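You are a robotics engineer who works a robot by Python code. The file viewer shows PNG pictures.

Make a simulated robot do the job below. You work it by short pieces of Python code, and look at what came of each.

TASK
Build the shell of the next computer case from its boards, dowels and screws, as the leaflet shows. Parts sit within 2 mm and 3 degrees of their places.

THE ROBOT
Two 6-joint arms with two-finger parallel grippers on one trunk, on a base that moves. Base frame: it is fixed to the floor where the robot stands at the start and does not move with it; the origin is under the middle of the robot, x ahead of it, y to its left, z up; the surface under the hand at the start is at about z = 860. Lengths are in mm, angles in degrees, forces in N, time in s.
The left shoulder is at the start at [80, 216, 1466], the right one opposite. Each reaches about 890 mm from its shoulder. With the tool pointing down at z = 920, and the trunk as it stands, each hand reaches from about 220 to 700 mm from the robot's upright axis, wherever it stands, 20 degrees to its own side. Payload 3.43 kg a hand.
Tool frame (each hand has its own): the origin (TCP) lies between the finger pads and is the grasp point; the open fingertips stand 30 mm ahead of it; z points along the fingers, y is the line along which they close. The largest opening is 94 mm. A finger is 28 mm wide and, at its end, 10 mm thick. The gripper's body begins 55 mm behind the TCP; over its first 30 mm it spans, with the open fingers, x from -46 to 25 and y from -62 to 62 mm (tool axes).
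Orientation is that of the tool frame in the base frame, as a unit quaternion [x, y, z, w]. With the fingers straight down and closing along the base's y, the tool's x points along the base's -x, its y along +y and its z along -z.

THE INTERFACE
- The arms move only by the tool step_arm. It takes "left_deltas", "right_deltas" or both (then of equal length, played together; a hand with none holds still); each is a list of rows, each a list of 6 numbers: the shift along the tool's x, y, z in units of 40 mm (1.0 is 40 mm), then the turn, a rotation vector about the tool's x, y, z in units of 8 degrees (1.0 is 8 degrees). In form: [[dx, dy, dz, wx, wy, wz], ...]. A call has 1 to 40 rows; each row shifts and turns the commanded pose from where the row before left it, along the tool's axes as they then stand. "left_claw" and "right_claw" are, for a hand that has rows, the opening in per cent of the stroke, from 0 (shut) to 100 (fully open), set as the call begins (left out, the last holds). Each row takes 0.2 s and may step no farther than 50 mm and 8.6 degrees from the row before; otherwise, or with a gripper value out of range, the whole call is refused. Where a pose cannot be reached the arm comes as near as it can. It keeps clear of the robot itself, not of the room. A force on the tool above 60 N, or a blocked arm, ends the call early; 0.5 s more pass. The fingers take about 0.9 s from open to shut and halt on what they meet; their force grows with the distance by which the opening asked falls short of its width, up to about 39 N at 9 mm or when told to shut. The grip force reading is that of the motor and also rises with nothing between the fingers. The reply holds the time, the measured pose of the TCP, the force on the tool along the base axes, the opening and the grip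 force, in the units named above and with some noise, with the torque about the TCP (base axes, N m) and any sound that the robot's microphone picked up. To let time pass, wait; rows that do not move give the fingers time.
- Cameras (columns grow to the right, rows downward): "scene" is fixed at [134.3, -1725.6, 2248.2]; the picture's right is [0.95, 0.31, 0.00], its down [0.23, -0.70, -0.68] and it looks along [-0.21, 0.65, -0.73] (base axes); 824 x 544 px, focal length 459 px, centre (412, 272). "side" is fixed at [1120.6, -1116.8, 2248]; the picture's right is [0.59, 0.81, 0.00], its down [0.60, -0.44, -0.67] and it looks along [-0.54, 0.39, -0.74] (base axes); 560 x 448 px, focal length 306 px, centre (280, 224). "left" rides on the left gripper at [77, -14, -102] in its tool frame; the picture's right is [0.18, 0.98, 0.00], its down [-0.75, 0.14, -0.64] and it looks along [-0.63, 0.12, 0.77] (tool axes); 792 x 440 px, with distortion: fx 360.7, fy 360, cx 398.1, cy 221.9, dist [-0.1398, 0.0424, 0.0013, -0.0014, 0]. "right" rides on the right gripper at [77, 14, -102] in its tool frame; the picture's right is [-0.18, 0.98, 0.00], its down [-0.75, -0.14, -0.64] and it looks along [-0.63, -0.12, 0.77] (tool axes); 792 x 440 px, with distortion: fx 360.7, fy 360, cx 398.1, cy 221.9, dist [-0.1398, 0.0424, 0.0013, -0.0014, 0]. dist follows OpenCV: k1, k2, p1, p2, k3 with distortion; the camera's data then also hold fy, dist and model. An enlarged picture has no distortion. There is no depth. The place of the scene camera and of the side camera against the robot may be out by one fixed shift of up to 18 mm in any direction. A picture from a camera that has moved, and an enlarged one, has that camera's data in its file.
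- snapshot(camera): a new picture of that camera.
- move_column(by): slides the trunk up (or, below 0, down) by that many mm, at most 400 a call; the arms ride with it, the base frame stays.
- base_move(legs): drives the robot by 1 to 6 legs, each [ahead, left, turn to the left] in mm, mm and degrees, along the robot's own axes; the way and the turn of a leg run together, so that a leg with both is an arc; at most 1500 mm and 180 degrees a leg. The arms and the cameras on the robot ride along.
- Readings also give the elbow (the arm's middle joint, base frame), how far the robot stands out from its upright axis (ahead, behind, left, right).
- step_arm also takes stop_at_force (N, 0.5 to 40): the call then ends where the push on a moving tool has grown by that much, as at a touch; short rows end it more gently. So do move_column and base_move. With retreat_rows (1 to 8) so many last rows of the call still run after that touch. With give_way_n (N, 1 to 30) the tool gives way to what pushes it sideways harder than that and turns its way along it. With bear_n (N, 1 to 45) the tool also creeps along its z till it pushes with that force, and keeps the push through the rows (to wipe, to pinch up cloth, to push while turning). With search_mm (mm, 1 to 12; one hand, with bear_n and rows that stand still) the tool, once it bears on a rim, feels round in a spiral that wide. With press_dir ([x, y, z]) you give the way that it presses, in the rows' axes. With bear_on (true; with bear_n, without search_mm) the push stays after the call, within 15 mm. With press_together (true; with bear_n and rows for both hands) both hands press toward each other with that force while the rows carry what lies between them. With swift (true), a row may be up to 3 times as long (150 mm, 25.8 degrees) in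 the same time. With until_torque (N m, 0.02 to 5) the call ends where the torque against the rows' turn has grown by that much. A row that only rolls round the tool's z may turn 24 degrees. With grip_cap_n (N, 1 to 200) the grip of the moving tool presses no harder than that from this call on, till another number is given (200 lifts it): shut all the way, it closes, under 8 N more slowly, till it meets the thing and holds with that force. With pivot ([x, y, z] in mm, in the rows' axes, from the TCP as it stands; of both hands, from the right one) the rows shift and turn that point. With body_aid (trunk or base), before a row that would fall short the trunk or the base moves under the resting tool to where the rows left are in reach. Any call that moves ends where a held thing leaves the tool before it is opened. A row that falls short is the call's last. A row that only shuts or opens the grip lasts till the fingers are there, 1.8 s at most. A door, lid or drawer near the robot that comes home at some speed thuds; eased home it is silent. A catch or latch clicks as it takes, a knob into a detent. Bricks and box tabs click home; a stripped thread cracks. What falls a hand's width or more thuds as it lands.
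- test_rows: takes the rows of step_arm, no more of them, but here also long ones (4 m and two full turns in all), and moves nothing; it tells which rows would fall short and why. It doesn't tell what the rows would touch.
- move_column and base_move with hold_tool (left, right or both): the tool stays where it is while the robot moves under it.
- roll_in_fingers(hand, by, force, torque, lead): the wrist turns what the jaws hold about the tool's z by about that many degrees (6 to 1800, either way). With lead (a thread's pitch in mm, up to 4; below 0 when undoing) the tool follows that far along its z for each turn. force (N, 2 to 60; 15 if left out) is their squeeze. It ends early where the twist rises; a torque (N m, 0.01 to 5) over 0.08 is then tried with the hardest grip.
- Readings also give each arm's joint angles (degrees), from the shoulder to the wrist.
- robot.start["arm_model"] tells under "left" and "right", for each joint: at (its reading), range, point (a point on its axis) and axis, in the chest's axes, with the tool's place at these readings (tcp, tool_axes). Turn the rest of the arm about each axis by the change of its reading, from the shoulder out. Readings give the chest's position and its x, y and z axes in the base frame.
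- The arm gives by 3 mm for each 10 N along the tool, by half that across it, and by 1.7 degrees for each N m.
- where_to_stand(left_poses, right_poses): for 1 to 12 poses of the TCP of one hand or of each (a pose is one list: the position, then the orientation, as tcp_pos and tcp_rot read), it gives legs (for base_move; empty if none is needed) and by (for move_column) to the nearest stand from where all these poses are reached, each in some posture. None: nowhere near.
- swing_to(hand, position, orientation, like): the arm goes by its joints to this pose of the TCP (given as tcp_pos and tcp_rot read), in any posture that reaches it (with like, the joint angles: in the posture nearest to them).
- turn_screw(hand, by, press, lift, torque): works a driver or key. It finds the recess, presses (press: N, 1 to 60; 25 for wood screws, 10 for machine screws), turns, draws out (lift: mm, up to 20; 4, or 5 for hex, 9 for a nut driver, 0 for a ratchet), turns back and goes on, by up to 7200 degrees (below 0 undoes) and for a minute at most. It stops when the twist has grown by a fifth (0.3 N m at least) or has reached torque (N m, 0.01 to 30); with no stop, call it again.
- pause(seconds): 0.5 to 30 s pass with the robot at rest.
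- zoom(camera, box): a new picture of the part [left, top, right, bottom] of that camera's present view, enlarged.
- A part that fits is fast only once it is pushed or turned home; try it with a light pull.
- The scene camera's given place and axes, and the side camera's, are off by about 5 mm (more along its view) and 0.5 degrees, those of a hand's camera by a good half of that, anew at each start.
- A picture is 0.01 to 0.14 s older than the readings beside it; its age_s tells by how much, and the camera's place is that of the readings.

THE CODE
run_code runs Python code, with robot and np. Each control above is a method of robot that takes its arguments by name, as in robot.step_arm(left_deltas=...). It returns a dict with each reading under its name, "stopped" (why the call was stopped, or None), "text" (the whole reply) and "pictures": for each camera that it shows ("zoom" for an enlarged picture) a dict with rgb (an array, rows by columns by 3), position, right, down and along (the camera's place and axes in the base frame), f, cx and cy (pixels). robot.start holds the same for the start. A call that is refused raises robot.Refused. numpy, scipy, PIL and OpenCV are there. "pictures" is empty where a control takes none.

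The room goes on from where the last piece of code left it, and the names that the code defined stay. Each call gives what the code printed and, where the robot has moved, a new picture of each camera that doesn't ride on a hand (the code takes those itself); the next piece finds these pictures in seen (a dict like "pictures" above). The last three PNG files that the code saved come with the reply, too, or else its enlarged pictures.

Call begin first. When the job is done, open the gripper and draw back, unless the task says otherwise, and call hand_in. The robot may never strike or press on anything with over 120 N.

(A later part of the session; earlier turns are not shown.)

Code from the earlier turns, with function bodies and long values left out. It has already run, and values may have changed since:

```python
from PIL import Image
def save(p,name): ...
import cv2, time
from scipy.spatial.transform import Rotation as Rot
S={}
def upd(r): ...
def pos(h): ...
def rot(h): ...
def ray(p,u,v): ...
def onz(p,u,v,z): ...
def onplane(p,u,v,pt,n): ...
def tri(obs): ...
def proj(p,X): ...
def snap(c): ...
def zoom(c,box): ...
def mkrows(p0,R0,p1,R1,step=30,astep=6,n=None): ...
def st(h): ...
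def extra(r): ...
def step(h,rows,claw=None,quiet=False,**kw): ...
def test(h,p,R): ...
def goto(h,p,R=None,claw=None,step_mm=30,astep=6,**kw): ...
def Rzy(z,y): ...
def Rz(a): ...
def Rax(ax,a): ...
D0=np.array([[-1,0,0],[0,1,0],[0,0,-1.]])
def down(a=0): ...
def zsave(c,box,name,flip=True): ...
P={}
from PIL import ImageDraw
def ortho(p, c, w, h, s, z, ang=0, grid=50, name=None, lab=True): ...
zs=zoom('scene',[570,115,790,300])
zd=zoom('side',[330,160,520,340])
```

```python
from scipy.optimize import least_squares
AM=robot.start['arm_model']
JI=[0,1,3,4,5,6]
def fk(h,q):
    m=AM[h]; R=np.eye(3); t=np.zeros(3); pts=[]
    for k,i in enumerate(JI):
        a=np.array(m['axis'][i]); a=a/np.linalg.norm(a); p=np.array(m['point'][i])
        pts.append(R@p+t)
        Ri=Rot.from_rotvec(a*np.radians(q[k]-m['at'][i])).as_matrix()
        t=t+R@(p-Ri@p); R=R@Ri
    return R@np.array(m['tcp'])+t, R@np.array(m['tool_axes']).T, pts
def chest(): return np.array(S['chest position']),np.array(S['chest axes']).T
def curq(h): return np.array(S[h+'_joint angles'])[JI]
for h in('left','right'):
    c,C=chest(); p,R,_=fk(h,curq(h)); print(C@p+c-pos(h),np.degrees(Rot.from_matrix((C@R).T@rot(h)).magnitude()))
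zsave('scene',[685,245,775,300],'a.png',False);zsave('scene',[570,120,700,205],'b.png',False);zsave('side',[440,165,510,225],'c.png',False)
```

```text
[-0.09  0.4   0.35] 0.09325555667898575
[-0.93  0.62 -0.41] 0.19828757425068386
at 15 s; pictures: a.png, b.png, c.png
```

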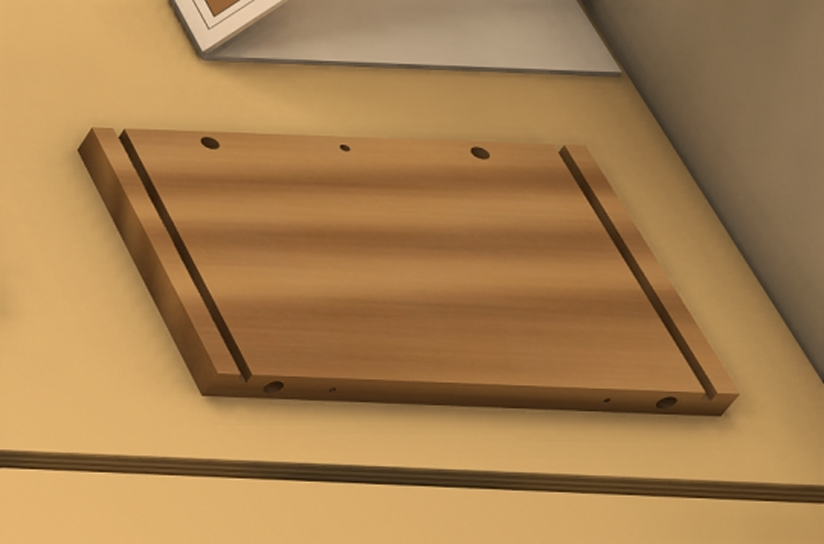

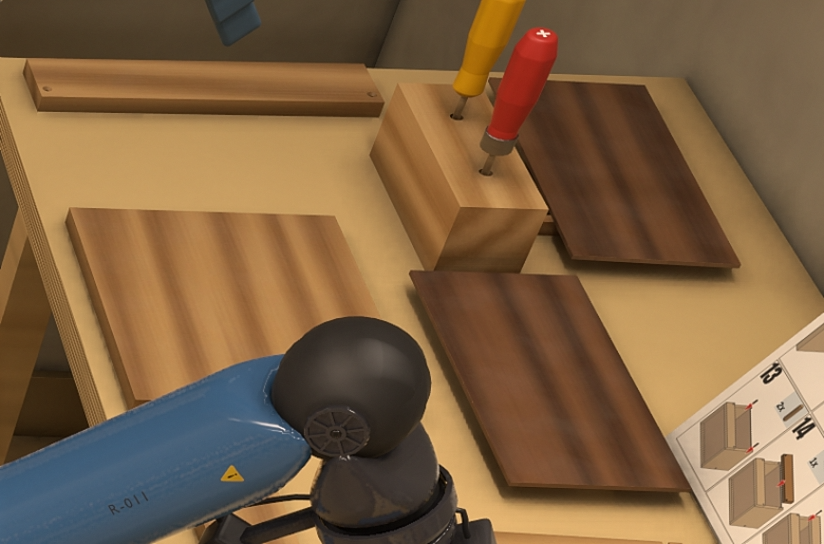

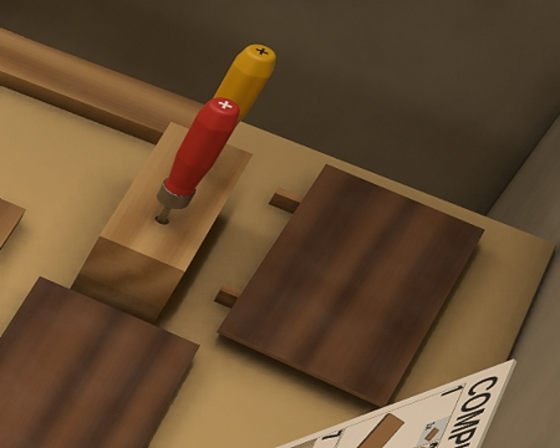

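```python
BA=15.4; RB=Rz(BA)   # bench -> base
def pos(h): return RB.T@np.array(S[h+'_tcp_pos'],float)
def rot(h): return RB.T@Rot.from_quat(S[h+'_tcp_rot']).as_matrix()
def force(h): return RB.T@np.array(S[h+'_wrist_force'],float)
def torq(h): return RB.T@np.array(S[h+'_wrist_torque'],float)
def chest(): return RB.T@np.array(S['chest position']),RB.T@np.array(S['chest axes']).T
def cvt(p):
    q=dict(p)
    for k in('position','right','down','along'): q[k]=RB.T@np.array(p[k],float)
    return q
def snap(c): return cvt(robot.snapshot(camera=c)['pictures'][c])
def zoom(c,box): return cvt(robot.zoom(camera=c,box=[int(round(b)) for b in box])['pictures']['zoom'])
def rob():
    x,y,a=S['robot x, y, heading']; p=RB.T@np.array([x,y,0]); return np.array([p[0],p[1],a-BA])
def st(h):
    return f"{h} p={pos(h).round(1)} z={rot(h)[:,2].round(3)} y={rot(h)[:,1].round(3)} F={force(h).round(1)} T={torq(h).round(2)} w={S[h+'_width']} g={S[h+'_grasp_force']} J={curq(h).round(0)}"
np.set_printoptions(precision=3,suppress=True,linewidth=170)
def extra(r):
    out=[]
    for l in r['text'].split('\n'):
        k=l.split(':')[0]
        if k in ('t','trunk travel left (down, up)','robot x, y, heading','stands out','chest position','chest axes') or k.startswith('left_') or k.startswith('right_') or 'joints allow a turn' in k: continue
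        out.append(l)
    return ' | '.join(out)
def drive(x,y,a=0,**kw):
    p=rob(); R=Rz(p[2]); d=R.T@np.array([x-p[0],y-p[1],0])
    legs=[]
    da=a-p[2]
    if abs(da)>3:
        legs=[[0,0,float(da)]]; d=Rz(a).T@np.array([x-p[0],y-p[1],0]); 
        if np.linalg.norm(d)>2: legs.append([float(d[0]),float(d[1]),0])
    else: legs=[[float(d[0]),float(d[1]),float(da)]]
    r=upd(robot.base_move(legs=legs,**kw)); print('drive',r['stopped'],extra(r),rob().round(1)); return r
def column(by,**kw):
    r=upd(robot.move_column(by=float(by),**kw)); print('col',r['stopped'],extra(r),S['chest position'][2]); return r
drive(0,0,0)
print(st('left'));print(st('right')); print(S['stands out'],S['trunk travel left (down, up)'])
```

```text
drive None  [-2.2  1.1  0.6]
left p=[ 345.8  481.7 1152.7] z=[ 0.49   0.294 -0.82 ] y=[-0.509  0.861  0.004] F=[-0.1 -0.1 -0.8] T=[ 0.03 -0.03 -0.02] w=93.8 g=0.1 J=[  50.   -1.  141.   12. -106.  -14.]
right p=[ 519.1 -295.1 1149.8] z=[ 0.499  0.002 -0.866] y=[-0.005  1.    -0.001] F=[-0.1  0.  -0.8] T=[-0.02  0.03  0.  ] w=94.4 g=0.1 J=[  14.   11.  127.    8. -108.  -10.]
[545.0, 365.0, 542.0, 362.0] [-798.0, 42.0]
at 17 s; pictures: scene, side
```

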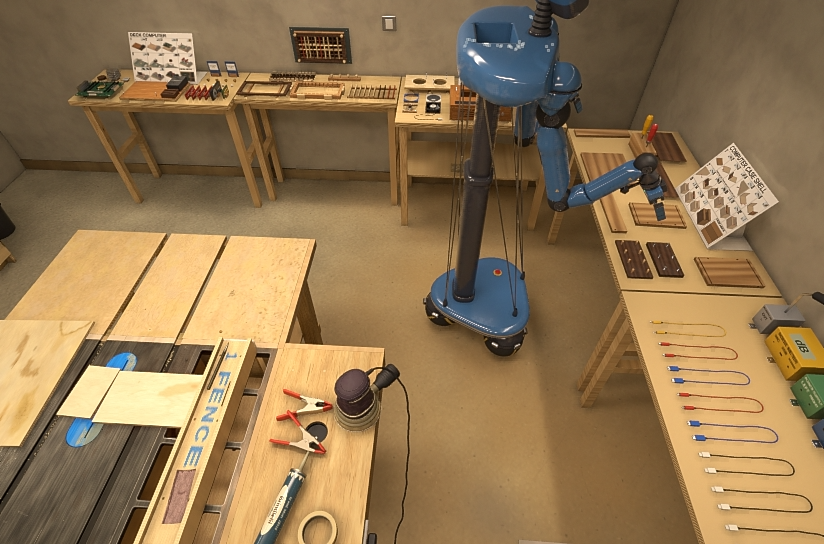

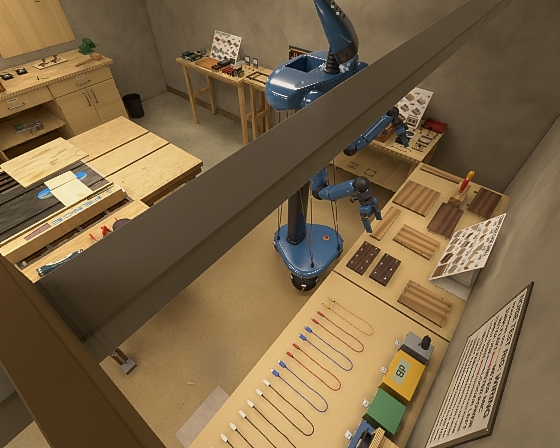

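```python
goto('right',[600,-200,1030],down(0)); 
for i in range(4):
    r=upd(robot.pause(seconds=0.5)); p=snap('right'); print(pos('right'),S['right_tcp_rot'],p['position'],p['along']*100,rob(),S['chest position'])
save(p,'a.png')
```

```text
[ 600.05  -201.066 1032.   ] [-0.136, 0.991, 0.001, 0.002] [ 522.949 -186.882 1134.8  ] [ 63.567 -11.618 -76.32 ] [-2.085  1.093  0.6  ] [-0.7, 0.9, 1466.1]
[ 599.927 -201.136 1032.   ] [-0.136, 0.991, 0.001, 0.003] [ 522.729 -186.925 1134.9  ] [ 63.577 -11.62  -76.31 ] [-2.085  1.093  0.6  ] [-0.9, 0.8, 1466.1]
[ 599.708 -201.179 1032.1  ] [-0.136, 0.991, 0.001, 0.003] [ 522.51  -186.969 1134.9  ] [ 63.589 -11.613 -76.3  ] [-2.085  1.093  0.6  ] [-1.1, 0.7, 1466.1]
[ 599.708 -201.179 1032.1  ] [-0.136, 0.991, 0.001, 0.003] [ 522.51  -186.969 1135.   ] [ 63.589 -11.613 -76.3  ] [-2.085  1.093  0.6  ] [-1.1, 0.7, 1466.1]
at 21 s; pictures: scene, side, a.png
```

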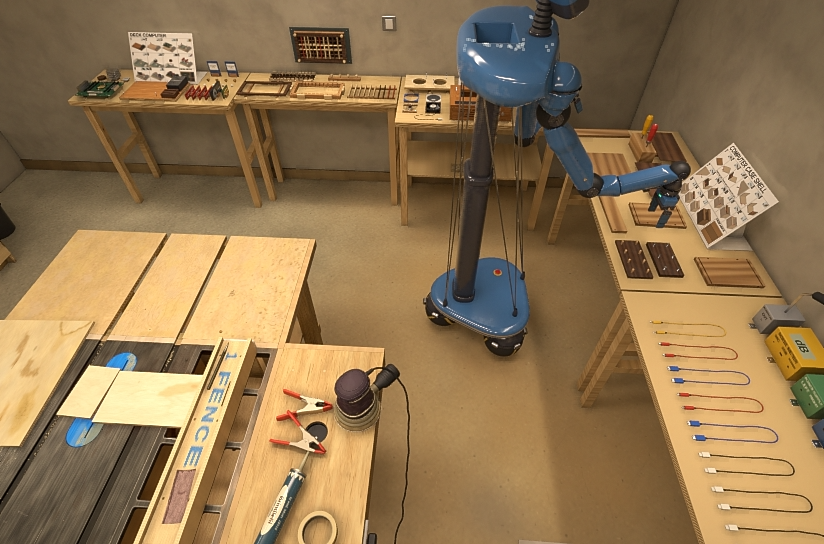

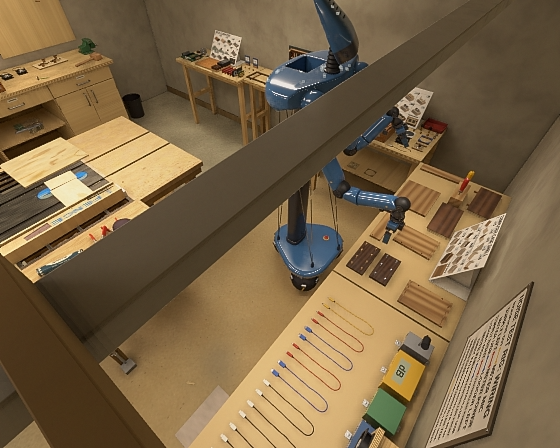

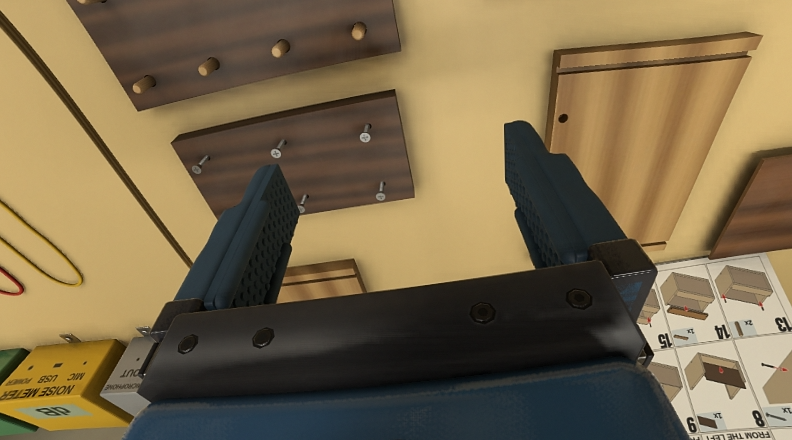

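```python
def settle(h,p,R,tol=0.3,atol=0.12,n=3,**kw):
    for i in range(n):
        e=np.linalg.norm(pos(h)-p); a=np.degrees(Rot.from_matrix(rot(h).T@R).magnitude())
        if e<tol and a<atol: break
        r=step(h,mkrows(pos(h),rot(h),p,R)+[[0]*6],**kw)
        if r['stopped']: break
def rest(h,n=2,**kw): return step(h,[[0]*6]*n,**kw)
CAL=[]
views=[([640,-220,1010],down(0)),([640,-230,1010],down(40)),([640,-230,1010],down(85)),([660,-240,1010],down(130)),([620,-200,1010],down(-40)),([630,-190,1010],down(-85)),([660,-180,1010],down(-130)),([600,-210,990],Rax([0,1,0],-25)@down(-10)),([640,-290,990],Rax([1,0,0],25)@down(20))]
for p,R in views:
    r=goto('right',p,R,astep=8); rest('right',3); CAL.append(snap('right'))
def montage(ims,cols,name,scale=1.0):
    ims=[np.asarray(i['rgb'] if isinstance(i,dict) else i).astype(np.uint8) for i in ims]
    ims=[cv2.resize(i,None,fx=scale,fy=scale,interpolation=cv2.INTER_AREA) if scale!=1 else i for i in ims]
    h=max(i.shape[0] for i in ims);w=max(i.shape[1] for i in ims);rows=-(-len(ims)//cols)
    M=np.zeros((rows*h,cols*w,3),np.uint8)
    for k,i in enumerate(ims): M[k//cols*h:k//cols*h+i.shape[0],k%cols*w:k%cols*w+i.shape[1]]=i
    Image.fromarray(M).save(name)
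montage(CAL,3,'a.png',0.6)
```

```text
at 47 s; pictures: scene, side, a.png
```

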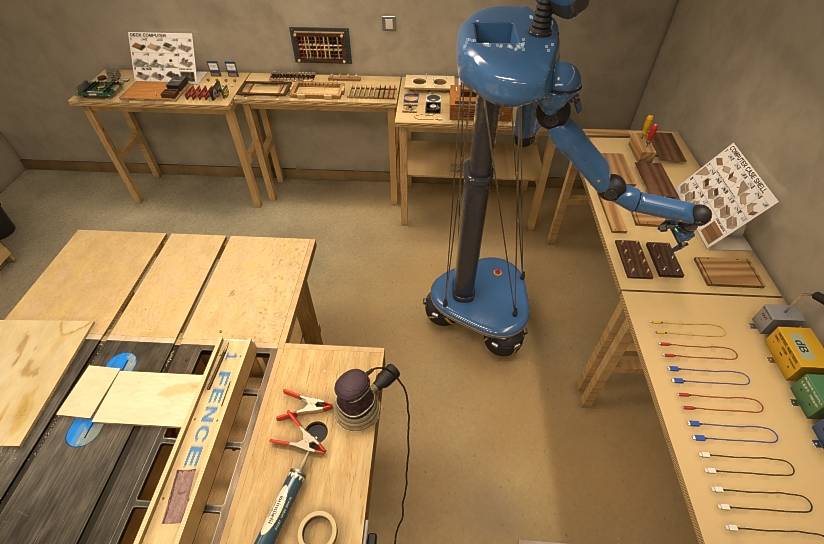

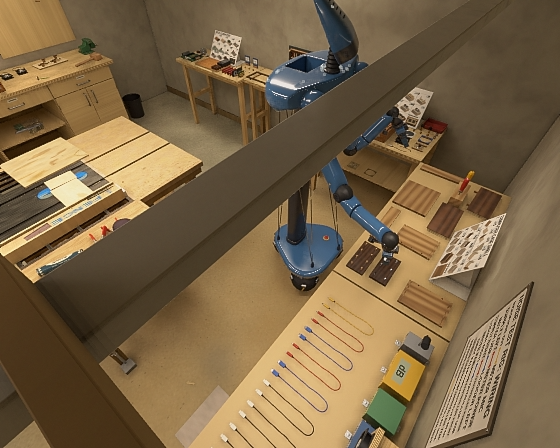

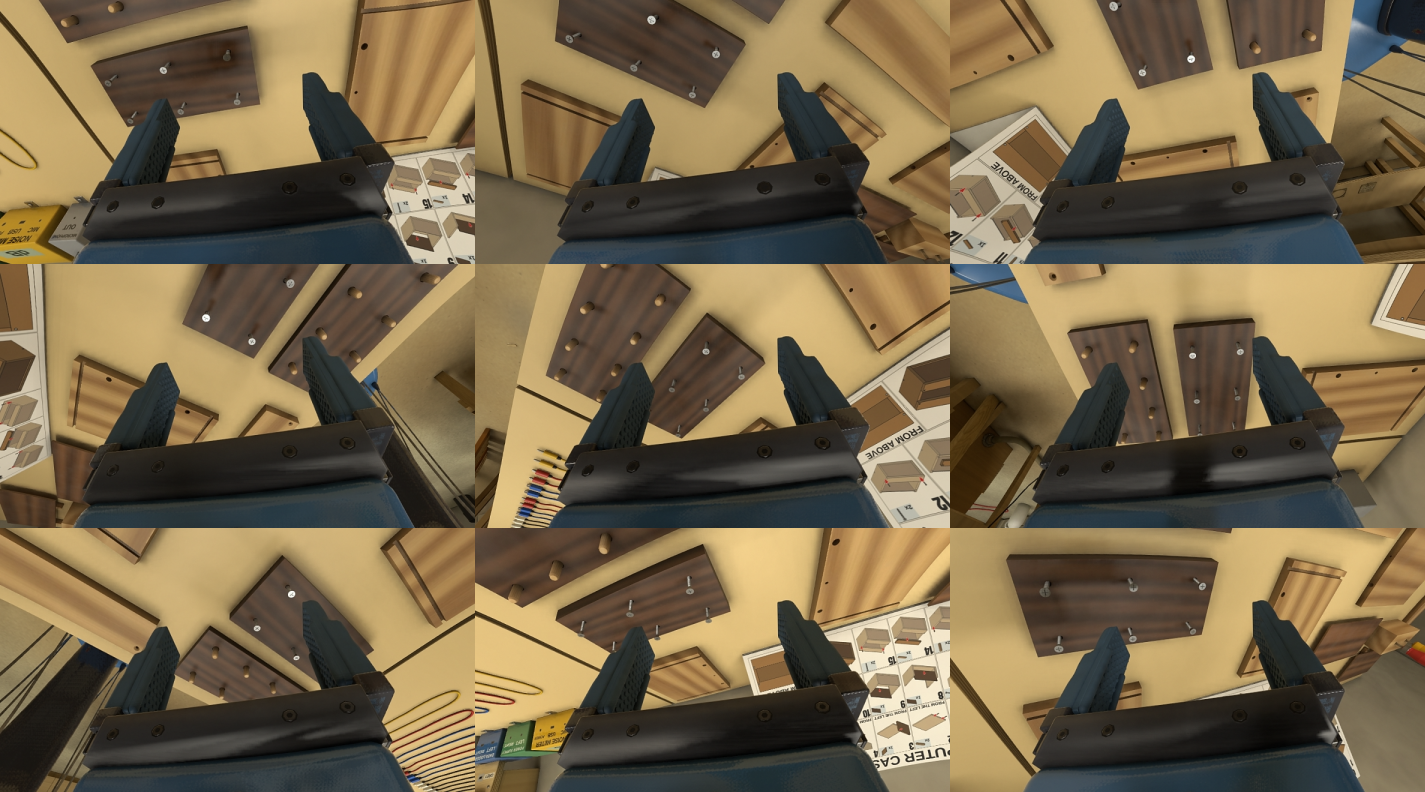

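```python
def mp(k,u,v): return (CAL[k],(u-(k%3)*475)/0.6,(v-(k//3)*264)/0.6)
F={}
F['s1']=tri([mp(0,227,57),mp(2,1191,59),mp(3,252,341),mp(5,1192,355)])
F['s2']=tri([mp(0,237,101),mp(2,1142,73),mp(3,206,317),mp(5,1240,351)])
F['s3']=tri([mp(0,163,70),mp(1,651,20),mp(3,290,283),mp(5,1197,401)])
F['s4']=tri([mp(0,181,111),mp(1,634,67),mp(2,1113,6),mp(5,1237,397)])
F['s5']=tri([mp(0,108,82),mp(8,1045,587)])
F['hA']=tri([mp(0,364,46),mp(3,108,379)])
for k,v in F.items(): print(k,v)
def patch(p,X,size=30,s=5,ang=0): return np.asarray(ortho(p,X,size,size,s,X[2],ang,grid=0))
ims=[]
for k in F:
    for p in CAL: ims.append(patch(p,F[k][0]))
montage(ims,9,'a.png')
```

```text
s1 (array([ 634.641, -229.547,  901.707]), [2.2, 2.49, 1.64, 3.3])
s2 (array([ 687.458, -229.673,  901.343]), [2.54, 2.53, 1.69, 3.01])
s3 (array([ 634.271, -296.977,  902.748]), [2.65, 1.38, 2.39, 2.51])
s4 (array([ 686.977, -297.258,  901.634]), [1.98, 0.56, 2.77, 3.44])
s5 (array([ 632.146, -367.171,  901.369]), [1.03, 1.03])
hA (array([750.244, -11.085, 779.144]), [53.06, 53.06])
at 47 s; pictures: a.png
```

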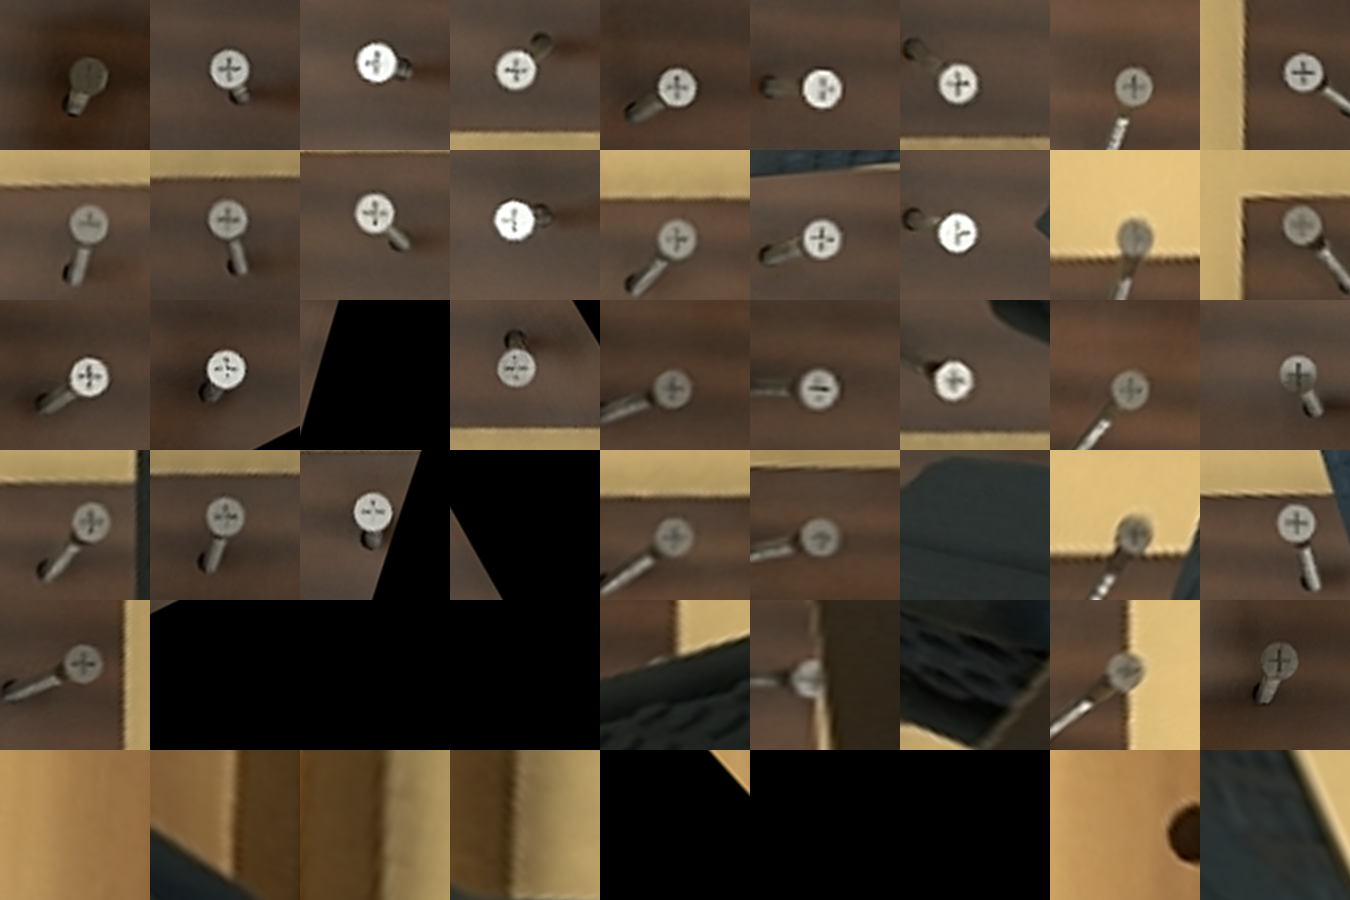

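```python
def patch2w(X,u,v,size=30,s=5):
    W=int(size*s); return np.array([X[0]-(v-W/2)/s,X[1]-(u-W/2)/s,X[2]])
def circ(im,u,v,r,sr=4,sign=None):
    g=cv2.GaussianBlur(im.astype(np.float32),(0,0),1.0); th=np.linspace(0,2*np.pi,48,endpoint=False)
    from scipy.ndimage import map_coordinates
    def sc(x):
        o=0
        for c in range(3):
            a=map_coordinates(g[...,c],[x[1]+(x[2]-2.5)*np.sin(th),x[0]+(x[2]-2.5)*np.cos(th)],order=1,mode='nearest')
            b=map_coordinates(g[...,c],[x[1]+(x[2]+2.5)*np.sin(th),x[0]+(x[2]+2.5)*np.cos(th)],order=1,mode='nearest')
            d=a-b
            o=o+(d*d if sign is None else np.maximum(sign*d,0)**2)
        return -np.mean(o**0.35)
    from scipy.optimize import minimize
    best=min([(sc([u+a,v+b,r]),u+a,v+b) for a in np.linspace(-sr,sr,7) for b in np.linspace(-sr,sr,7)])
    x0=np.array([best[1],best[2],r])
    res=minimize(sc,x0,method='Nelder-Mead',options=dict(xatol=0.05,fatol=1e-3,initial_simplex=np.vstack([x0,x0+np.eye(3)])))
    return res.x,-res.fun
man={'s1':[(88,76),(230,69),(376,62),(516,70),(677,87),(822,89),(957,84),(1134,87),(1304,72)],
's2':[(89,224),(228,218),(374,213),(514,220),(677,240),(822,239),(957,233),None,(1302,225)],
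's3':[(89,377),(226,369),None,(516,368),(673,388),(819,388),(954,381),(1130,389),(1299,373)],
's4':[(91,522),(226,516),(373,511),None,(674,538),(820,537),None,None,(1296,523)],
's5':[(83,664),None,None,None,None,None,None,None,(1280,660)]}
OBS=[]
for i,k in enumerate(man):
    for j,m in enumerate(man[k]):
        if m is None: continue
        x,q=circ(patch(CAL[j],F[k][0]),m[0]-150*j,m[1]-150*i,19,2)
        OBS.append((k,j,proj(CAL[j],patch2w(F[k][0],x[0],x[1]))[0]))
        if np.hypot(x[0]-m[0]+150*j,x[1]-m[1]+150*i)>2: print(k,j,x,m)
for k,m in [('hA1',mp(0,364,46)),('hA2',mp(3,108,379)),('hB1',mp(5,1335,374)),('hB2',mp(5,1416,371))]:
    F[k]=(onz(*m,877),0); print(k,F[k])
ims=[]
for k in ['hA1','hA2','hB1','hB2']:
    for p in CAL: ims.append(patch(p,F[k][0]))
montage(ims,9,'a.png')
```

```text
hA1 (array([655.1  , -81.845, 877.   ]), 0)
hA2 (array([773.35 , -77.268, 877.   ]), 0)
hB1 (array([ 826.916, -286.749,  877.   ]), 0)
hB2 (array([ 952.726, -291.05 ,  877.   ]), 0)
at 47 s; pictures: a.png
```

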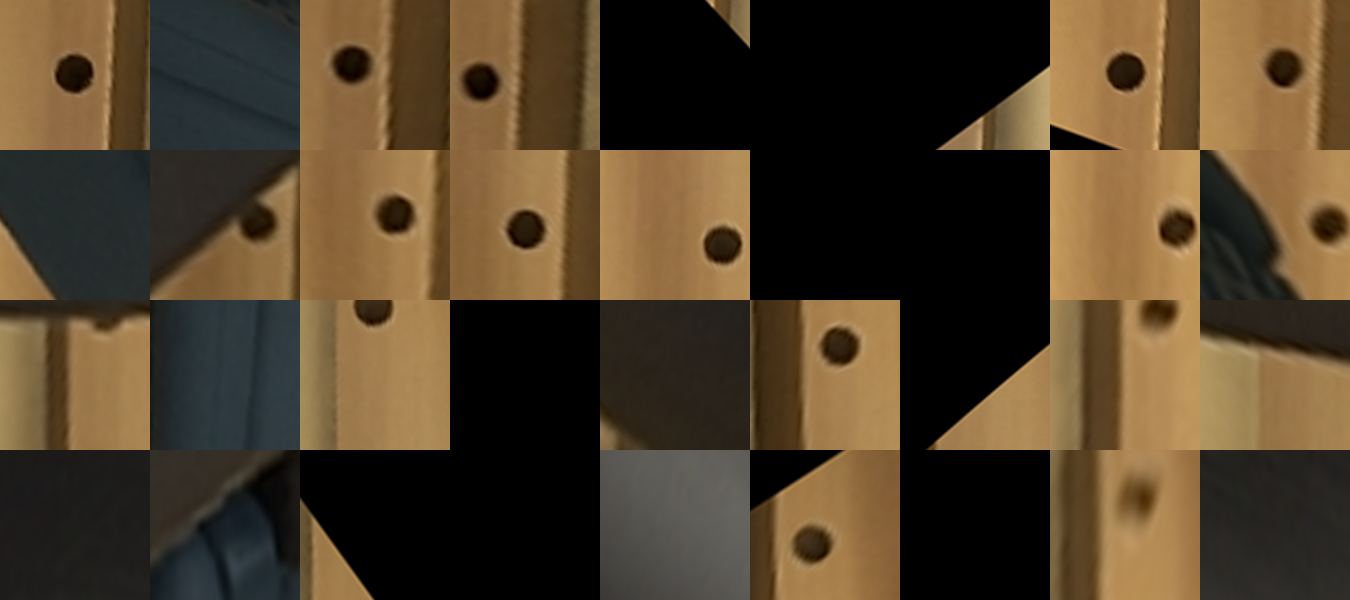

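```python
man2={'hA1':[(74,74),None,(351,64),(480,81),None,None,None,(1125,72),(1283,67)],
'hA2':[None,None,(395,214),(525,228),(722,245),None,None,(1176,228),(1328,224)],
'hB1':[None,None,(373,306),None,None,(840,345),None,(1158,312),None]}
for i,k in enumerate(man2):
    for j,m in enumerate(man2[k]):
        if m is None: continue
        x=(m[0]-150*j,m[1]-150*i)
        if 22<x[0]<128 and 22<x[1]<128: x,q=circ(patch(CAL[j],F[k][0]),*x,19,2,-1)
        OBS.append((k,j,proj(CAL[j],patch2w(F[k][0],x[0],x[1]))[0]))
def camR(p): return np.stack([p['right'],p['down'],p['along']],1)
def corr(p,c):
    # c: 3 shift in camera axes, 3 rotvec(deg) in camera axes
    q=dict(p); R=camR(p); U,_,V=np.linalg.svd(R); R=U@V
    q['position']=p['position']+R@c[:3]; R2=R@Rot.from_rotvec(np.radians(c[3:6])).as_matrix()
    q['right'],q['down'],q['along']=R2.T
    return q
def ba(CAL,OBS,F,prior=(3,0.4)):
    ks=sorted(set(o[0] for o in OBS))
    def res(x):
        cs=[corr(p,x[:6]) for p in CAL]; r=[]
        for k,j,uv in OBS:
            i=ks.index(k); r+=list((proj(cs[j],x[6+3*i:9+3*i])[0]-uv)/0.3)
        return np.array(r+list(x[:3]/prior[0])+list(x[3:6]/prior[1]))
    x0=np.concatenate([np.zeros(6)]+[F[k][0] for k in ks])
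    s=least_squares(res,x0,loss='soft_l1'); cov=np.linalg.inv(s.jac.T@s.jac)
    print('mount',s.x[:6],'sd',np.sqrt(np.diag(cov))[:6],'rms px',np.sqrt(np.mean(s.fun[:-6]**2))*0.3)
    for i,k in enumerate(ks): print(k,s.x[6+3*i:9+3*i].round(2),np.sqrt(np.diag(cov))[6+3*i:9+3*i].round(2))
    return s,ks
s,ks=ba(CAL,OBS,F)
for (k,j,uv),r in zip(OBS,s.fun[:-6].reshape(-1,2)*0.3): 
    if np.hypot(*r)>0.5: print(k,j,r)
```

```text
mount [ 1.406 -1.516 -5.825 -0.103  0.005  0.679] sd [0.41  0.589 1.113 0.093 0.111 0.119] rms px 0.6682223148353869
hA1 [655.41 -75.85 876.4 ] [0.49 0.74 0.47]
hA2 [775.18 -82.2  876.58] [0.8  0.73 0.52]
hB1 [ 839.13 -291.63  876.57] [1.06 0.7  0.54]
s1 [ 633.85 -229.53  896.44] [0.18 0.16 0.35]
s2 [ 688.85 -230.1   896.28] [0.25 0.22 0.43]
s3 [ 632.71 -299.41  896.89] [0.28 0.37 0.35]
s4 [ 688.16 -300.33  896.52] [0.37 0.47 0.52]
s5 [ 630.79 -368.74  900.14] [0.47 0.68 0.52]
s1 0 [1.119 0.441]
s1 1 [-1.192 -0.058]
s1 2 [1.393 0.757]
s1 3 [-0.355 -0.842]
s1 4 [-0.215  0.804]
s1 6 [0.635 0.301]
s1 8 [ 0.092 -0.84 ]
s2 0 [ 1.094 -0.196]
s2 1 [-1.478 -0.002]
s2 2 [0.935 0.571]
s2 3 [-0.428 -0.967]
s2 4 [0.067 0.721]
s2 6 [0.47  0.813]
s3 0 [1.948 0.268]
s3 1 [-1.587 -0.364]
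s3 4 [-0.13   0.892]
s3 5 [-0.27  -0.536]
s3 8 [ 0.038 -0.648]
s4 0 [1.647 0.065]
s4 1 [-2.226 -0.069]
s4 2 [0.455 0.364]
s4 4 [-0.084  0.967]
s4 8 [-0.507  0.071]
s5 0 [0.035 0.548]
hA1 0 [-0.324  0.647]
hA1 2 [0.626 0.274]
hA1 3 [-0.171 -1.45 ]
hA1 8 [ 0.379 -0.377]
hA2 2 [0.619 0.184]
hA2 3 [-0.088 -1.296]
hA2 4 [0.035 1.121]
at 47 s; pictures: none, as the robot has not moved
```

```python
MC={'right':s.x[:6].copy(),'left':np.zeros(6)}
def findc(p,X,r=4,sign=None,sr=12):
    im=patch(p,X); x,q=circ(im,75,75,r*5,sr,sign); return patch2w(X,x[0],x[1]),x[2]/5,q
p0=np.array([640,-220,1010.]);R0=down(0)
goto('right',p0,R0)
for nm,dp,dR in [('yaw+',[0,0,0],Rz(10)),('yaw-',[0,0,0],Rz(-10)),('y+',[0,20,0],Rz(0)),('y-',[0,-20,0],Rz(0)),('x+',[20,0,0],Rz(0)),('x-',[-20,0,0],Rz(0)),('z+',[0,0,20],Rz(0)),('z-',[0,0,-20],Rz(0))]:
    goto('right',p0+dp,dR@R0); goto('right',p0,R0); rest('right',4)
    p=corr(snap('right'),MC['right'])
    print(nm,pos('right').round(1),np.degrees(Rot.from_matrix(rot('right')@R0.T).as_rotvec()).round(2),[findc(p,X)[0][:2].round(2) for X in([632.7,-299.4,896.5],[688.85,-230.1,896.5],[655.4,-75.85,876.4])])
```

```text
yaw+ [ 640.7 -220.7 1011.7] [ 0.13  0.1  -0.11] [array([ 631.86, -299.72]), array([ 687.68, -230.42]), array([654.05, -76.44])]
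yaw- [ 639.4 -221.5 1010. ] [-0.14 -0.21  0.34] [array([ 633.7 , -301.62]), array([ 690.  , -231.56]), array([655.74, -76.41])]
y+ [ 641.5 -222.  1010.4] [ 0.23 -0.03 -0.23] [array([ 632.53, -299.72]), array([ 688.35, -230.33]), array([654.64, -76.23])]
y- [ 641.  -218.4 1011.4] [-0.08  0.24 -0.11] [array([ 632.85, -299.3 ]), array([ 688.78, -229.76]), array([654.99, -75.19])]
x+ [ 637.4 -219.4 1010.7] [-0.02 -0.11 -0.23] [array([ 633.3, -299.2]), array([ 689.15, -229.79]), array([655.65, -75.5 ])]
x- [ 639.8 -220.3 1010.8] [-0.08  0.24 -0.11] [array([ 634.14, -299.65]), array([ 690.28, -229.95]), array([656.46, -75.11])]
z+ [ 641.4 -219.  1008.8] [-0.11  0.02 -0.23] [array([ 633.61, -299.61]), array([ 689.83, -229.86]), array([656.  , -74.85])]
z- [ 638.6 -220.6 1012. ] [-0.26 -0.2   0.11] [array([ 633.25, -299.7 ]), array([ 689.45, -230.  ]), array([655.73, -75.31])]
at 67 s; pictures: scene, side
```

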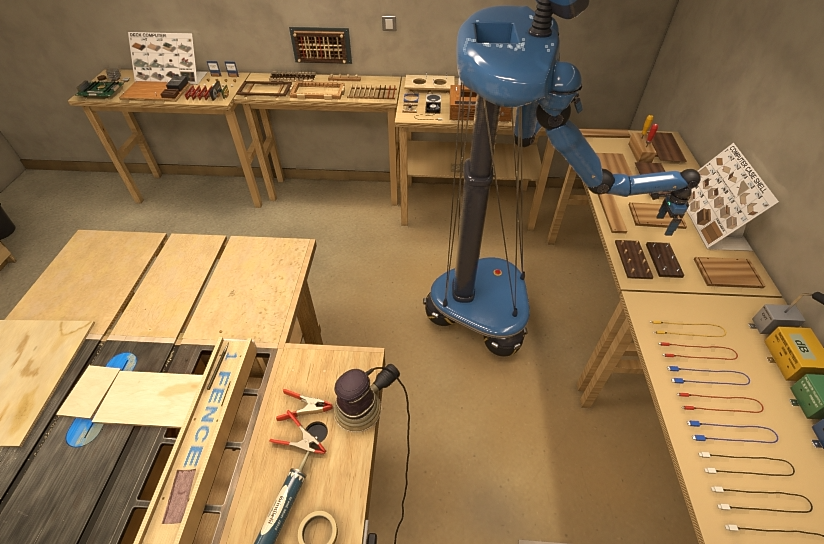

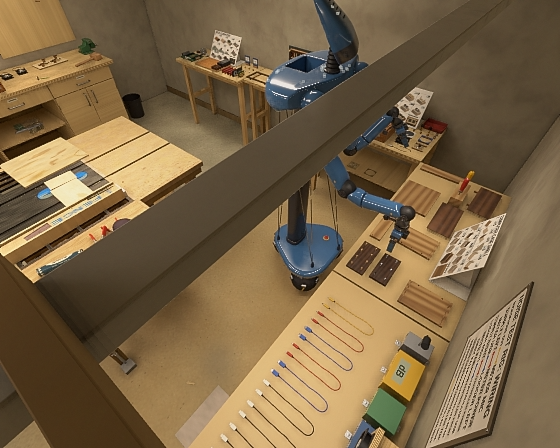

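```python
def touch(h,d,dist,f=3,step_mm=2,**kw):
    d=np.array(d,float);d/=np.linalg.norm(d)
    n=min(40,int(np.ceil(dist/step_mm)))
    rows=mkrows(pos(h),rot(h),pos(h)+d*dist,rot(h),n=n)
    return step(h,rows,stop_at_force=f,**kw)
goto('right',[620,-160,930],down(0),claw=0); rest('right',3)
P['rclosed']=snap('right'); save(P['rclosed'],'a.png')
goto('right',[620,-160,902],down(0))
r=touch('right',[0,0,-1],20,3,1); print(st('right')); rest('right',3); print(st('right'))
goto('right',[620,-160,930],down(0)); goto('right',[680,-40,930],down(0)); goto('right',[680,-40,916],down(0))
r=touch('right',[0,0,-1],20,3,1); print(st('right')); rest('right',3); print(st('right'))
goto('right',[680,-40,960],down(0))
```

```text
>> stopped in row 15 (right hand): the force on the tool changed by as much as was asked; the commanded pose now lies on the row's line, as far along as the tool got stopped in row 15 (right hand): the force on the tool changed by as much as was asked; the commanded pose now lies on the row's line, as far along as the tool got
right p=[ 618.9 -164.2  891.1] z=[-0.004  0.001 -1.   ] y=[-0.002  1.     0.001] F=[-0.7  0.3  1.2] T=[-0.01 -0.02 -0.04] w=0.0 g=30.6 J=[ -5.  34.  45.   0. -80.   5.]
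right p=[ 617.8 -162.8  889.8] z=[-0.004  0.001 -1.   ] y=[-0.002  1.     0.001] F=[ 1.  -0.7  0.2] T=[-0.03 -0.04  0.  ] w=0.0 g=30.6 J=[ -5.  34.  45.   0. -80.   5.]
  >> None right hand out of reach, approached as far as the arm can: row 4 (row 4: the arm is stretched; short by 12.0 mm and 0.0 degrees)
  >> None right hand out of reach, approached as far as the arm can: row 1 (row 1: the arm is stretched; short by 21.0 mm and 0.0 degrees)
  >> None right hand out of reach, approached as far as the arm can: row 9 (row 9: the arm is stretched; short by 3.0 mm and 0.0 degrees)
right p=[660.4 -74.1 925.4] z=[ 0.002 -0.    -1.   ] y=[-0.002  1.    -0.   ] F=[-0.4 -0.1 -0.5] T=[-0.03 -0.01  0.04] w=0.0 g=30.0 J=[-13.  55.  12.   0. -67.  14.]
right p=[660.4 -73.8 925.3] z=[ 0.002 -0.    -1.   ] y=[-0.002  1.    -0.   ] F=[-0.6 -0.  -1. ] T=[ 0.03 -0.02  0.01] w=0.0 g=30.2 J=[-13.  55.  12.   0. -67.  14.]
  >> None right hand out of reach, approached as far as the arm can: row 1 (row 1: the arm is stretched; short by 9.0 mm and 0.0 degrees)
at 80 s; pictures: scene, side, a.png
```

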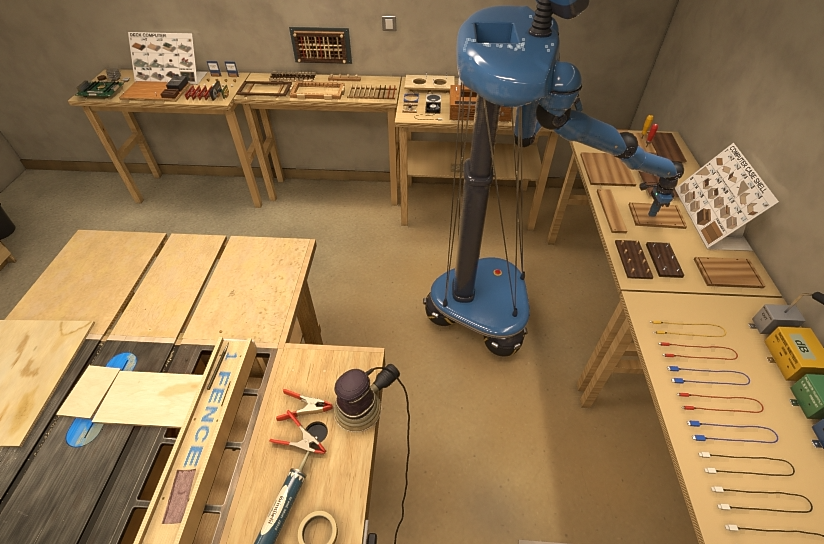

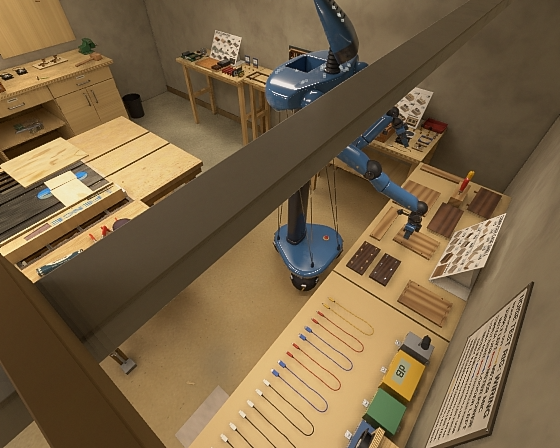

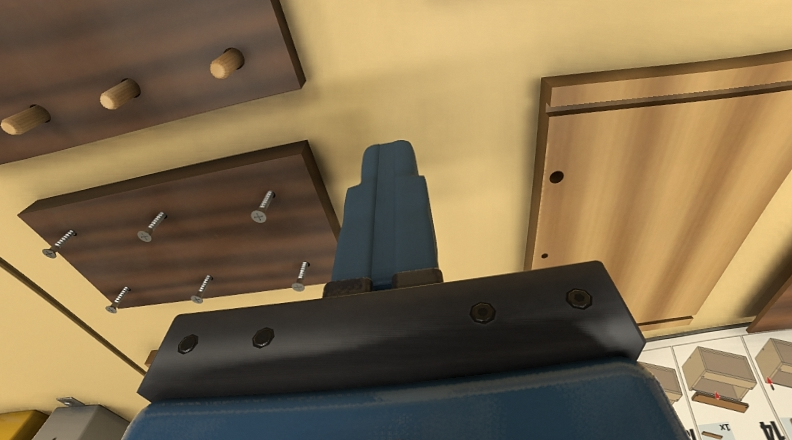

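```python
goto('right',[600,-160,1000],down(0),claw=100)
column(-60)
rest('right',4); print(st('right'))
cp,cR=pos('right'),rot('right')
for d in [[30,0,0],[0,30,0],[0,0,-30],[-30,0,0],[0,-30,0],[0,0,30],[3,0,0],[1,0,0],[1,0,0],[-1,0,0],[-1,0,0],[0,1,0],[0,1,0],[0,-1,0],[0,-1,0],[0,0,1],[0,0,-1]]:
    t0=S['t'];step('right',mkrows(cp,cR,cp+d,cR)); cp=cp+d; e1=pos('right')-cp; t1=S['t']
    rest('right',3); print(d,round(t1-t0,2),e1.round(1),(pos('right')-cp).round(1),np.degrees(Rot.from_matrix(rot('right')@cR.T).as_rotvec()).round(2),chest()[0].round(1))
```

```text
col None  1406.2
right p=[ 601.8 -161.6  942.5] z=[ 0.001  0.006 -1.   ] y=[0.004 1.    0.006] F=[ 0.1  0.2 -0.1] T=[0.   0.   0.01] w=93.8 g=0.1 J=[  -5.   29.   76.    0. -104.    6.]
[30, 0, 0] 0.7 [-1.6 -0.5 -1.8] [-1.6 -1.5 -0.2] [-0.13 -0.1  -0.  ] [  -1.6    1.4 1405.5]
[0, 30, 0] 0.8 [-1.2  1.  -0.8] [-1.   0.8 -1.1] [-0.23  0.03 -0.  ] [  -1.4    1.1 1405.5]
[0, 0, -30] 0.7 [ 0.7 -2.6 -1.9] [-1.4 -2.6 -0.9] [-0.23  0.03 -0.  ] [  -0.4    1.1 1405.4]
[-30, 0, 0] 0.8 [-1.8 -2.7 -2.1] [-1.5 -2.8 -2.2] [-0.23  0.03 -0.  ] [  -0.1    0.  1406.6]
[0, -30, 0] 0.8 [-2.7 -0.2 -1.4] [-2.6  0.2 -1.3] [-0.23  0.03 -0.  ] [  -0.4    0.1 1406.6]
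[0, 0, 30] 0.6 [-2.5 -2.  -2. ] [-2.3 -2.1 -2.4] [-0.23  0.03 -0.  ] [  -0.5    0.  1406.6]
[3, 0, 0] 0.5 [-2.9 -1.5 -1.5] [-3.2 -1.6 -1.8] [-0.23  0.03 -0.  ] [  -0.3   -0.  1406.6]
[1, 0, 0] 0.5 [-2.2 -1.3 -2.9] [-2.1 -1.3 -2.7] [-0.23  0.03 -0.  ] [  -0.3   -0.1 1406.6]
[1, 0, 0] 0.7 [-1.8 -1.4 -1.2] [-1.8 -1.4 -1.3] [-0.23  0.03 -0.  ] [  -0.3   -0.1 1406.6]
[-1, 0, 0] 0.5 [-0.9 -1.5 -1.6] [-1.1 -1.4 -1.8] [-0.23  0.03 -0.  ] [  -0.4   -0.1 1406.6]
[-1, 0, 0] 0.3 [ 0.  -1.5 -1.8] [ 0.  -1.5 -1.7] [-0.23  0.03 -0.  ] [  -0.3   -0.1 1406.6]
[0, 1, 0] 0.5 [-0.6  0.  -3. ] [-0.6 -0.  -2.9] [-0.23  0.03 -0.  ] [  -0.4   -0.1 1406.6]
[0, 1, 0] 0.5 [-0.6 -0.4 -2.9] [-0.7 -0.5 -3. ] [-0.23  0.03 -0.  ] [  -0.4   -0.1 1406.6]
[0, -1, 0] 0.6 [-0.3  0.9 -2.3] [-0.4  1.  -2.3] [-0.23  0.03 -0.  ] [  -0.3   -0.1 1406.6]
[0, -1, 0] 0.6 [-0.7 -1.4 -0.4] [-0.7 -1.3 -0.4] [-0.23  0.03 -0.  ] [  -0.4   -0.1 1406.6]
[0, 0, 1] 0.5 [-2.  -0.6 -0.8] [-2.2 -0.5 -1. ] [-0.23  0.03 -0.  ] [  -0.4   -0.1 1406.6]
[0, 0, -1] 0.5 [-1.8 -0.1 -1. ] [-1.7 -0.1 -0.9] [-0.23  0.03 -0.  ] [  -0.4   -0.1 1406.6]
at 106 s; pictures: scene, side
```

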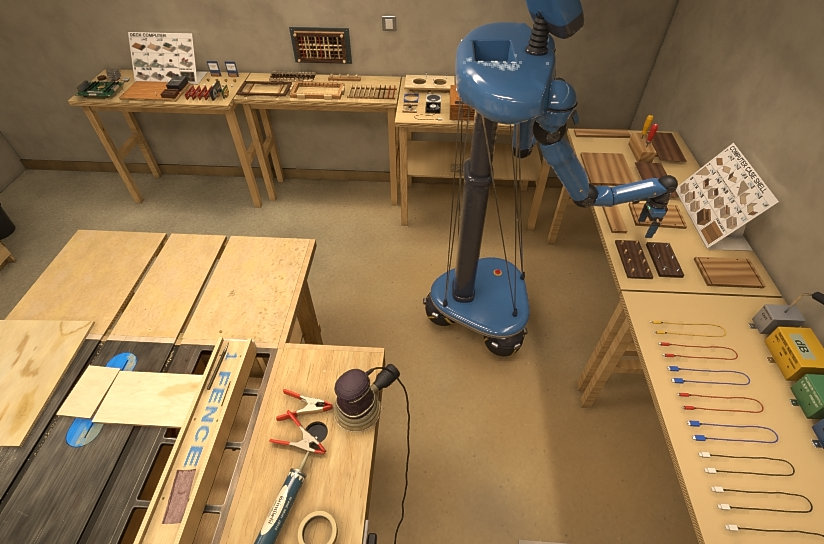

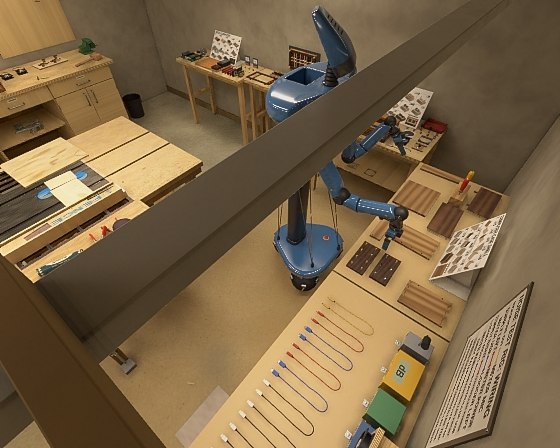

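```python
_snap0,_zoom0=snap,zoom
def snap(c):
    p=_snap0(c); p=corr(p,MC[c]) if c in MC else p; p['cam']=c; return p
def zoom(c,box):
    p=_zoom0(c,box)
    if c in MC:
        # the correction is given in the axes of the full picture
        f=_snap0(c); Rf=camR(f); U,_,V=np.linalg.svd(Rf); Rf=U@V
        dR=Rf@Rot.from_rotvec(np.radians(MC[c][3:6])).as_matrix()@Rf.T
        p=dict(p); p['position']=p['position']+Rf@MC[c][:3]
        for k in('right','down','along'): p[k]=dR@p[k]
    p['cam']=c; return p
LIM=np.array([AM['left']['range'][i] for i in JI],float)
def ik_all(h,p,R,stand=None):
    """analytic-ish IK; p,R bench frame; stand=(f,l,heading,chest z). returns list of joint sets"""
    if stand is None: c,C=chest()
    else: c=np.array([stand[0],stand[1],stand[3]]);C=Rz(stand[2])
    p=C.T@(np.array(p,float)-c);R=C.T@R
    sg=1 if h=='left' else -1
    w=p-205*R[:,2]; sh=np.array([79.6,sg*215.65,0.2]); d=w-sh
    out=[]
    L1=363.9;L2=319.3
    for flip in(0,1):
        yaw=np.arctan2(d[1],d[0]); r=np.hypot(d[0],d[1])
        if flip: yaw=yaw-np.pi*np.sign(yaw); r=-r
        q1=np.degrees(yaw)*sg
        D=np.hypot(r,d[2])
        if D>L1+L2 or D<abs(L1-L2): continue
        bend=np.degrees(np.arccos((D*D-L1*L1-L2*L2)/(2*L1*L2)))
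        a1=np.degrees(np.arctan2(r,-d[2]))-np.degrees(np.arccos((L1*L1+D*D-L2*L2)/(2*L1*D)))
        q2=a1-A1OFF; q4=bend-BOFF
        _,R0,_=fk(h,[q1,q2,q4,0,0,0])
        M=R0.T@R
        b=np.degrees(np.arccos(np.clip(M[2,2],-1,1)))
        e=Rot.from_matrix(M).as_euler('ZYZ',degrees=True) if 0.01<b<179.9 else np.array([0,0,np.degrees(np.arctan2(M[1,0],M[0,0]))])
        for e2 in(e,np.array([e[0]+180,-e[1],e[2]+180])):
            q=np.array([q1,q2,q4,WS[h][0]*e2[0],WS[h][1]*e2[1],WS[h][2]*e2[2]]); q=(q+180)%360-180
            out.append(q)
    return out
# constants from the model
_,_,pts=fk('left',[0,0,0,0,0,0]); u=pts[2]-pts[1]; v=pts[4]-pts[2]
A1OFF=np.degrees(np.arctan2(u[0],-u[2])); BOFF=np.degrees(np.arctan2(v[0],-v[2]))-A1OFF
print(np.linalg.norm(u),np.linalg.norm(v),A1OFF,BOFF)
WS={}
for h in('left','right'):
    _,R0,_=fk(h,[0,0,0,0,0,0]); s_=[]
    for k,ax in((3,2),(4,1),(5,2)):
        q=[0]*6;q[k]=10; s_.append(np.sign(Rot.from_matrix(R0.T@fk(h,q)[1]).as_rotvec()[ax]))
    WS[h]=s_; print(h,s_,curq(h),ik_all(h,pos(h),rot(h)))
def margin(q): return float(np.min(np.minimum(q-LIM[:,0],LIM[:,1]-q)))
zsave('scene',[400,60,620,420],'a.png',False); zsave('side',[240,160,380,310],'b.png',False)
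```

```text
364.27201374796823 319.6735365963218 5.8542461929880485 -12.485833005470576
left [np.float64(-1.0), np.float64(-1.0), np.float64(-1.0)] [  50.    -1.1  140.8   11.5 -106.1  -13.5] [array([  49.993,   -1.076,  140.424,   11.423, -105.593,  -13.606]), array([  49.993,   -1.076,  140.424, -168.577,  105.593,  166.394]), array([-130.007, -123.344,  140.424,  -14.098,  -51.397,  172.198]), array([-130.007, -123.344,  140.424,  165.902,   51.397,   -7.802])]
right [np.float64(1.0), np.float64(-1.0), np.float64(1.0)] [  -5.2   29.    74.8    0.1 -103.9    5.8] [array([  -5.415,   29.049,   74.484,    0.11 , -103.505,    6.05 ]), array([  -5.415,   29.049,   74.484, -179.89 ,  103.505, -173.95 ]), array([ 174.585,  -98.263,   74.484, -179.725,  -23.752,    5.769]), array([ 174.585,  -98.263,   74.484,    0.275,   23.752, -174.231])]
at 106 s; pictures: a.png, b.png
```

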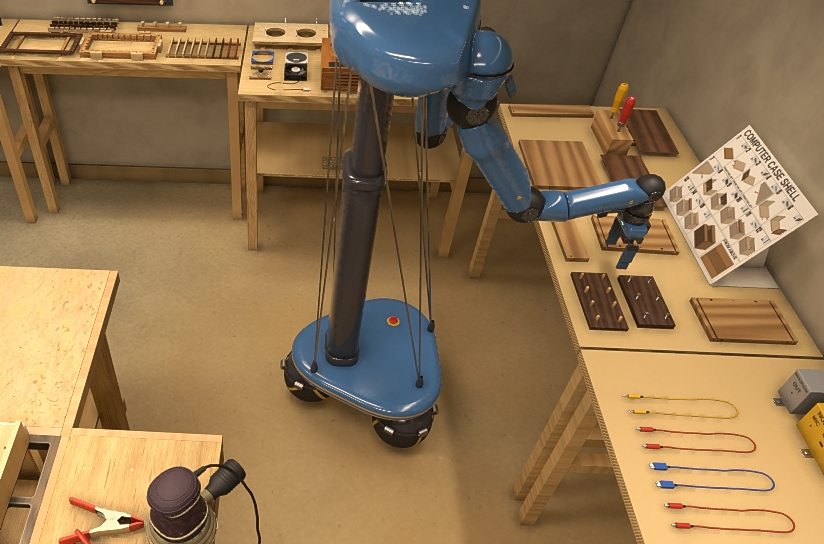

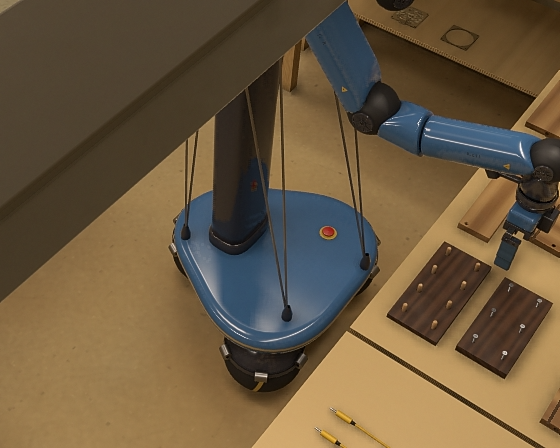

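```python
zs=zoom('scene',[340,60,700,440])
ortho(zs,[100,200],2600,1800,0.45,15,0,grid=200,name='a.png')
ortho(zs,[200,300],2600,1800,0.45,872,0,grid=200,name='b.png')
z1=zoom('scene',[400,60,620,420]); z2=zoom('side',[240,160,380,310])
print(tri([(z1,419,381),(z2,287,314)]),tri([(z1,431,325),(z2,366,262)]),tri([(z1,314,367),(z2,186,233)]),tri([(z1,403,425),(z2,262,365)]))
```

```text
(array([ 149.459, -186.817,  318.928]), [9.63, 9.63]) (array([220.793,  75.9  , 326.194]), [9.7, 9.7]) (array([-217.737, -140.114,  318.267]), [9.93, 9.93]) (array([ 121.136, -233.408,  109.48 ]), [12.77, 12.77])
at 106 s; pictures: a.png, b.png
```

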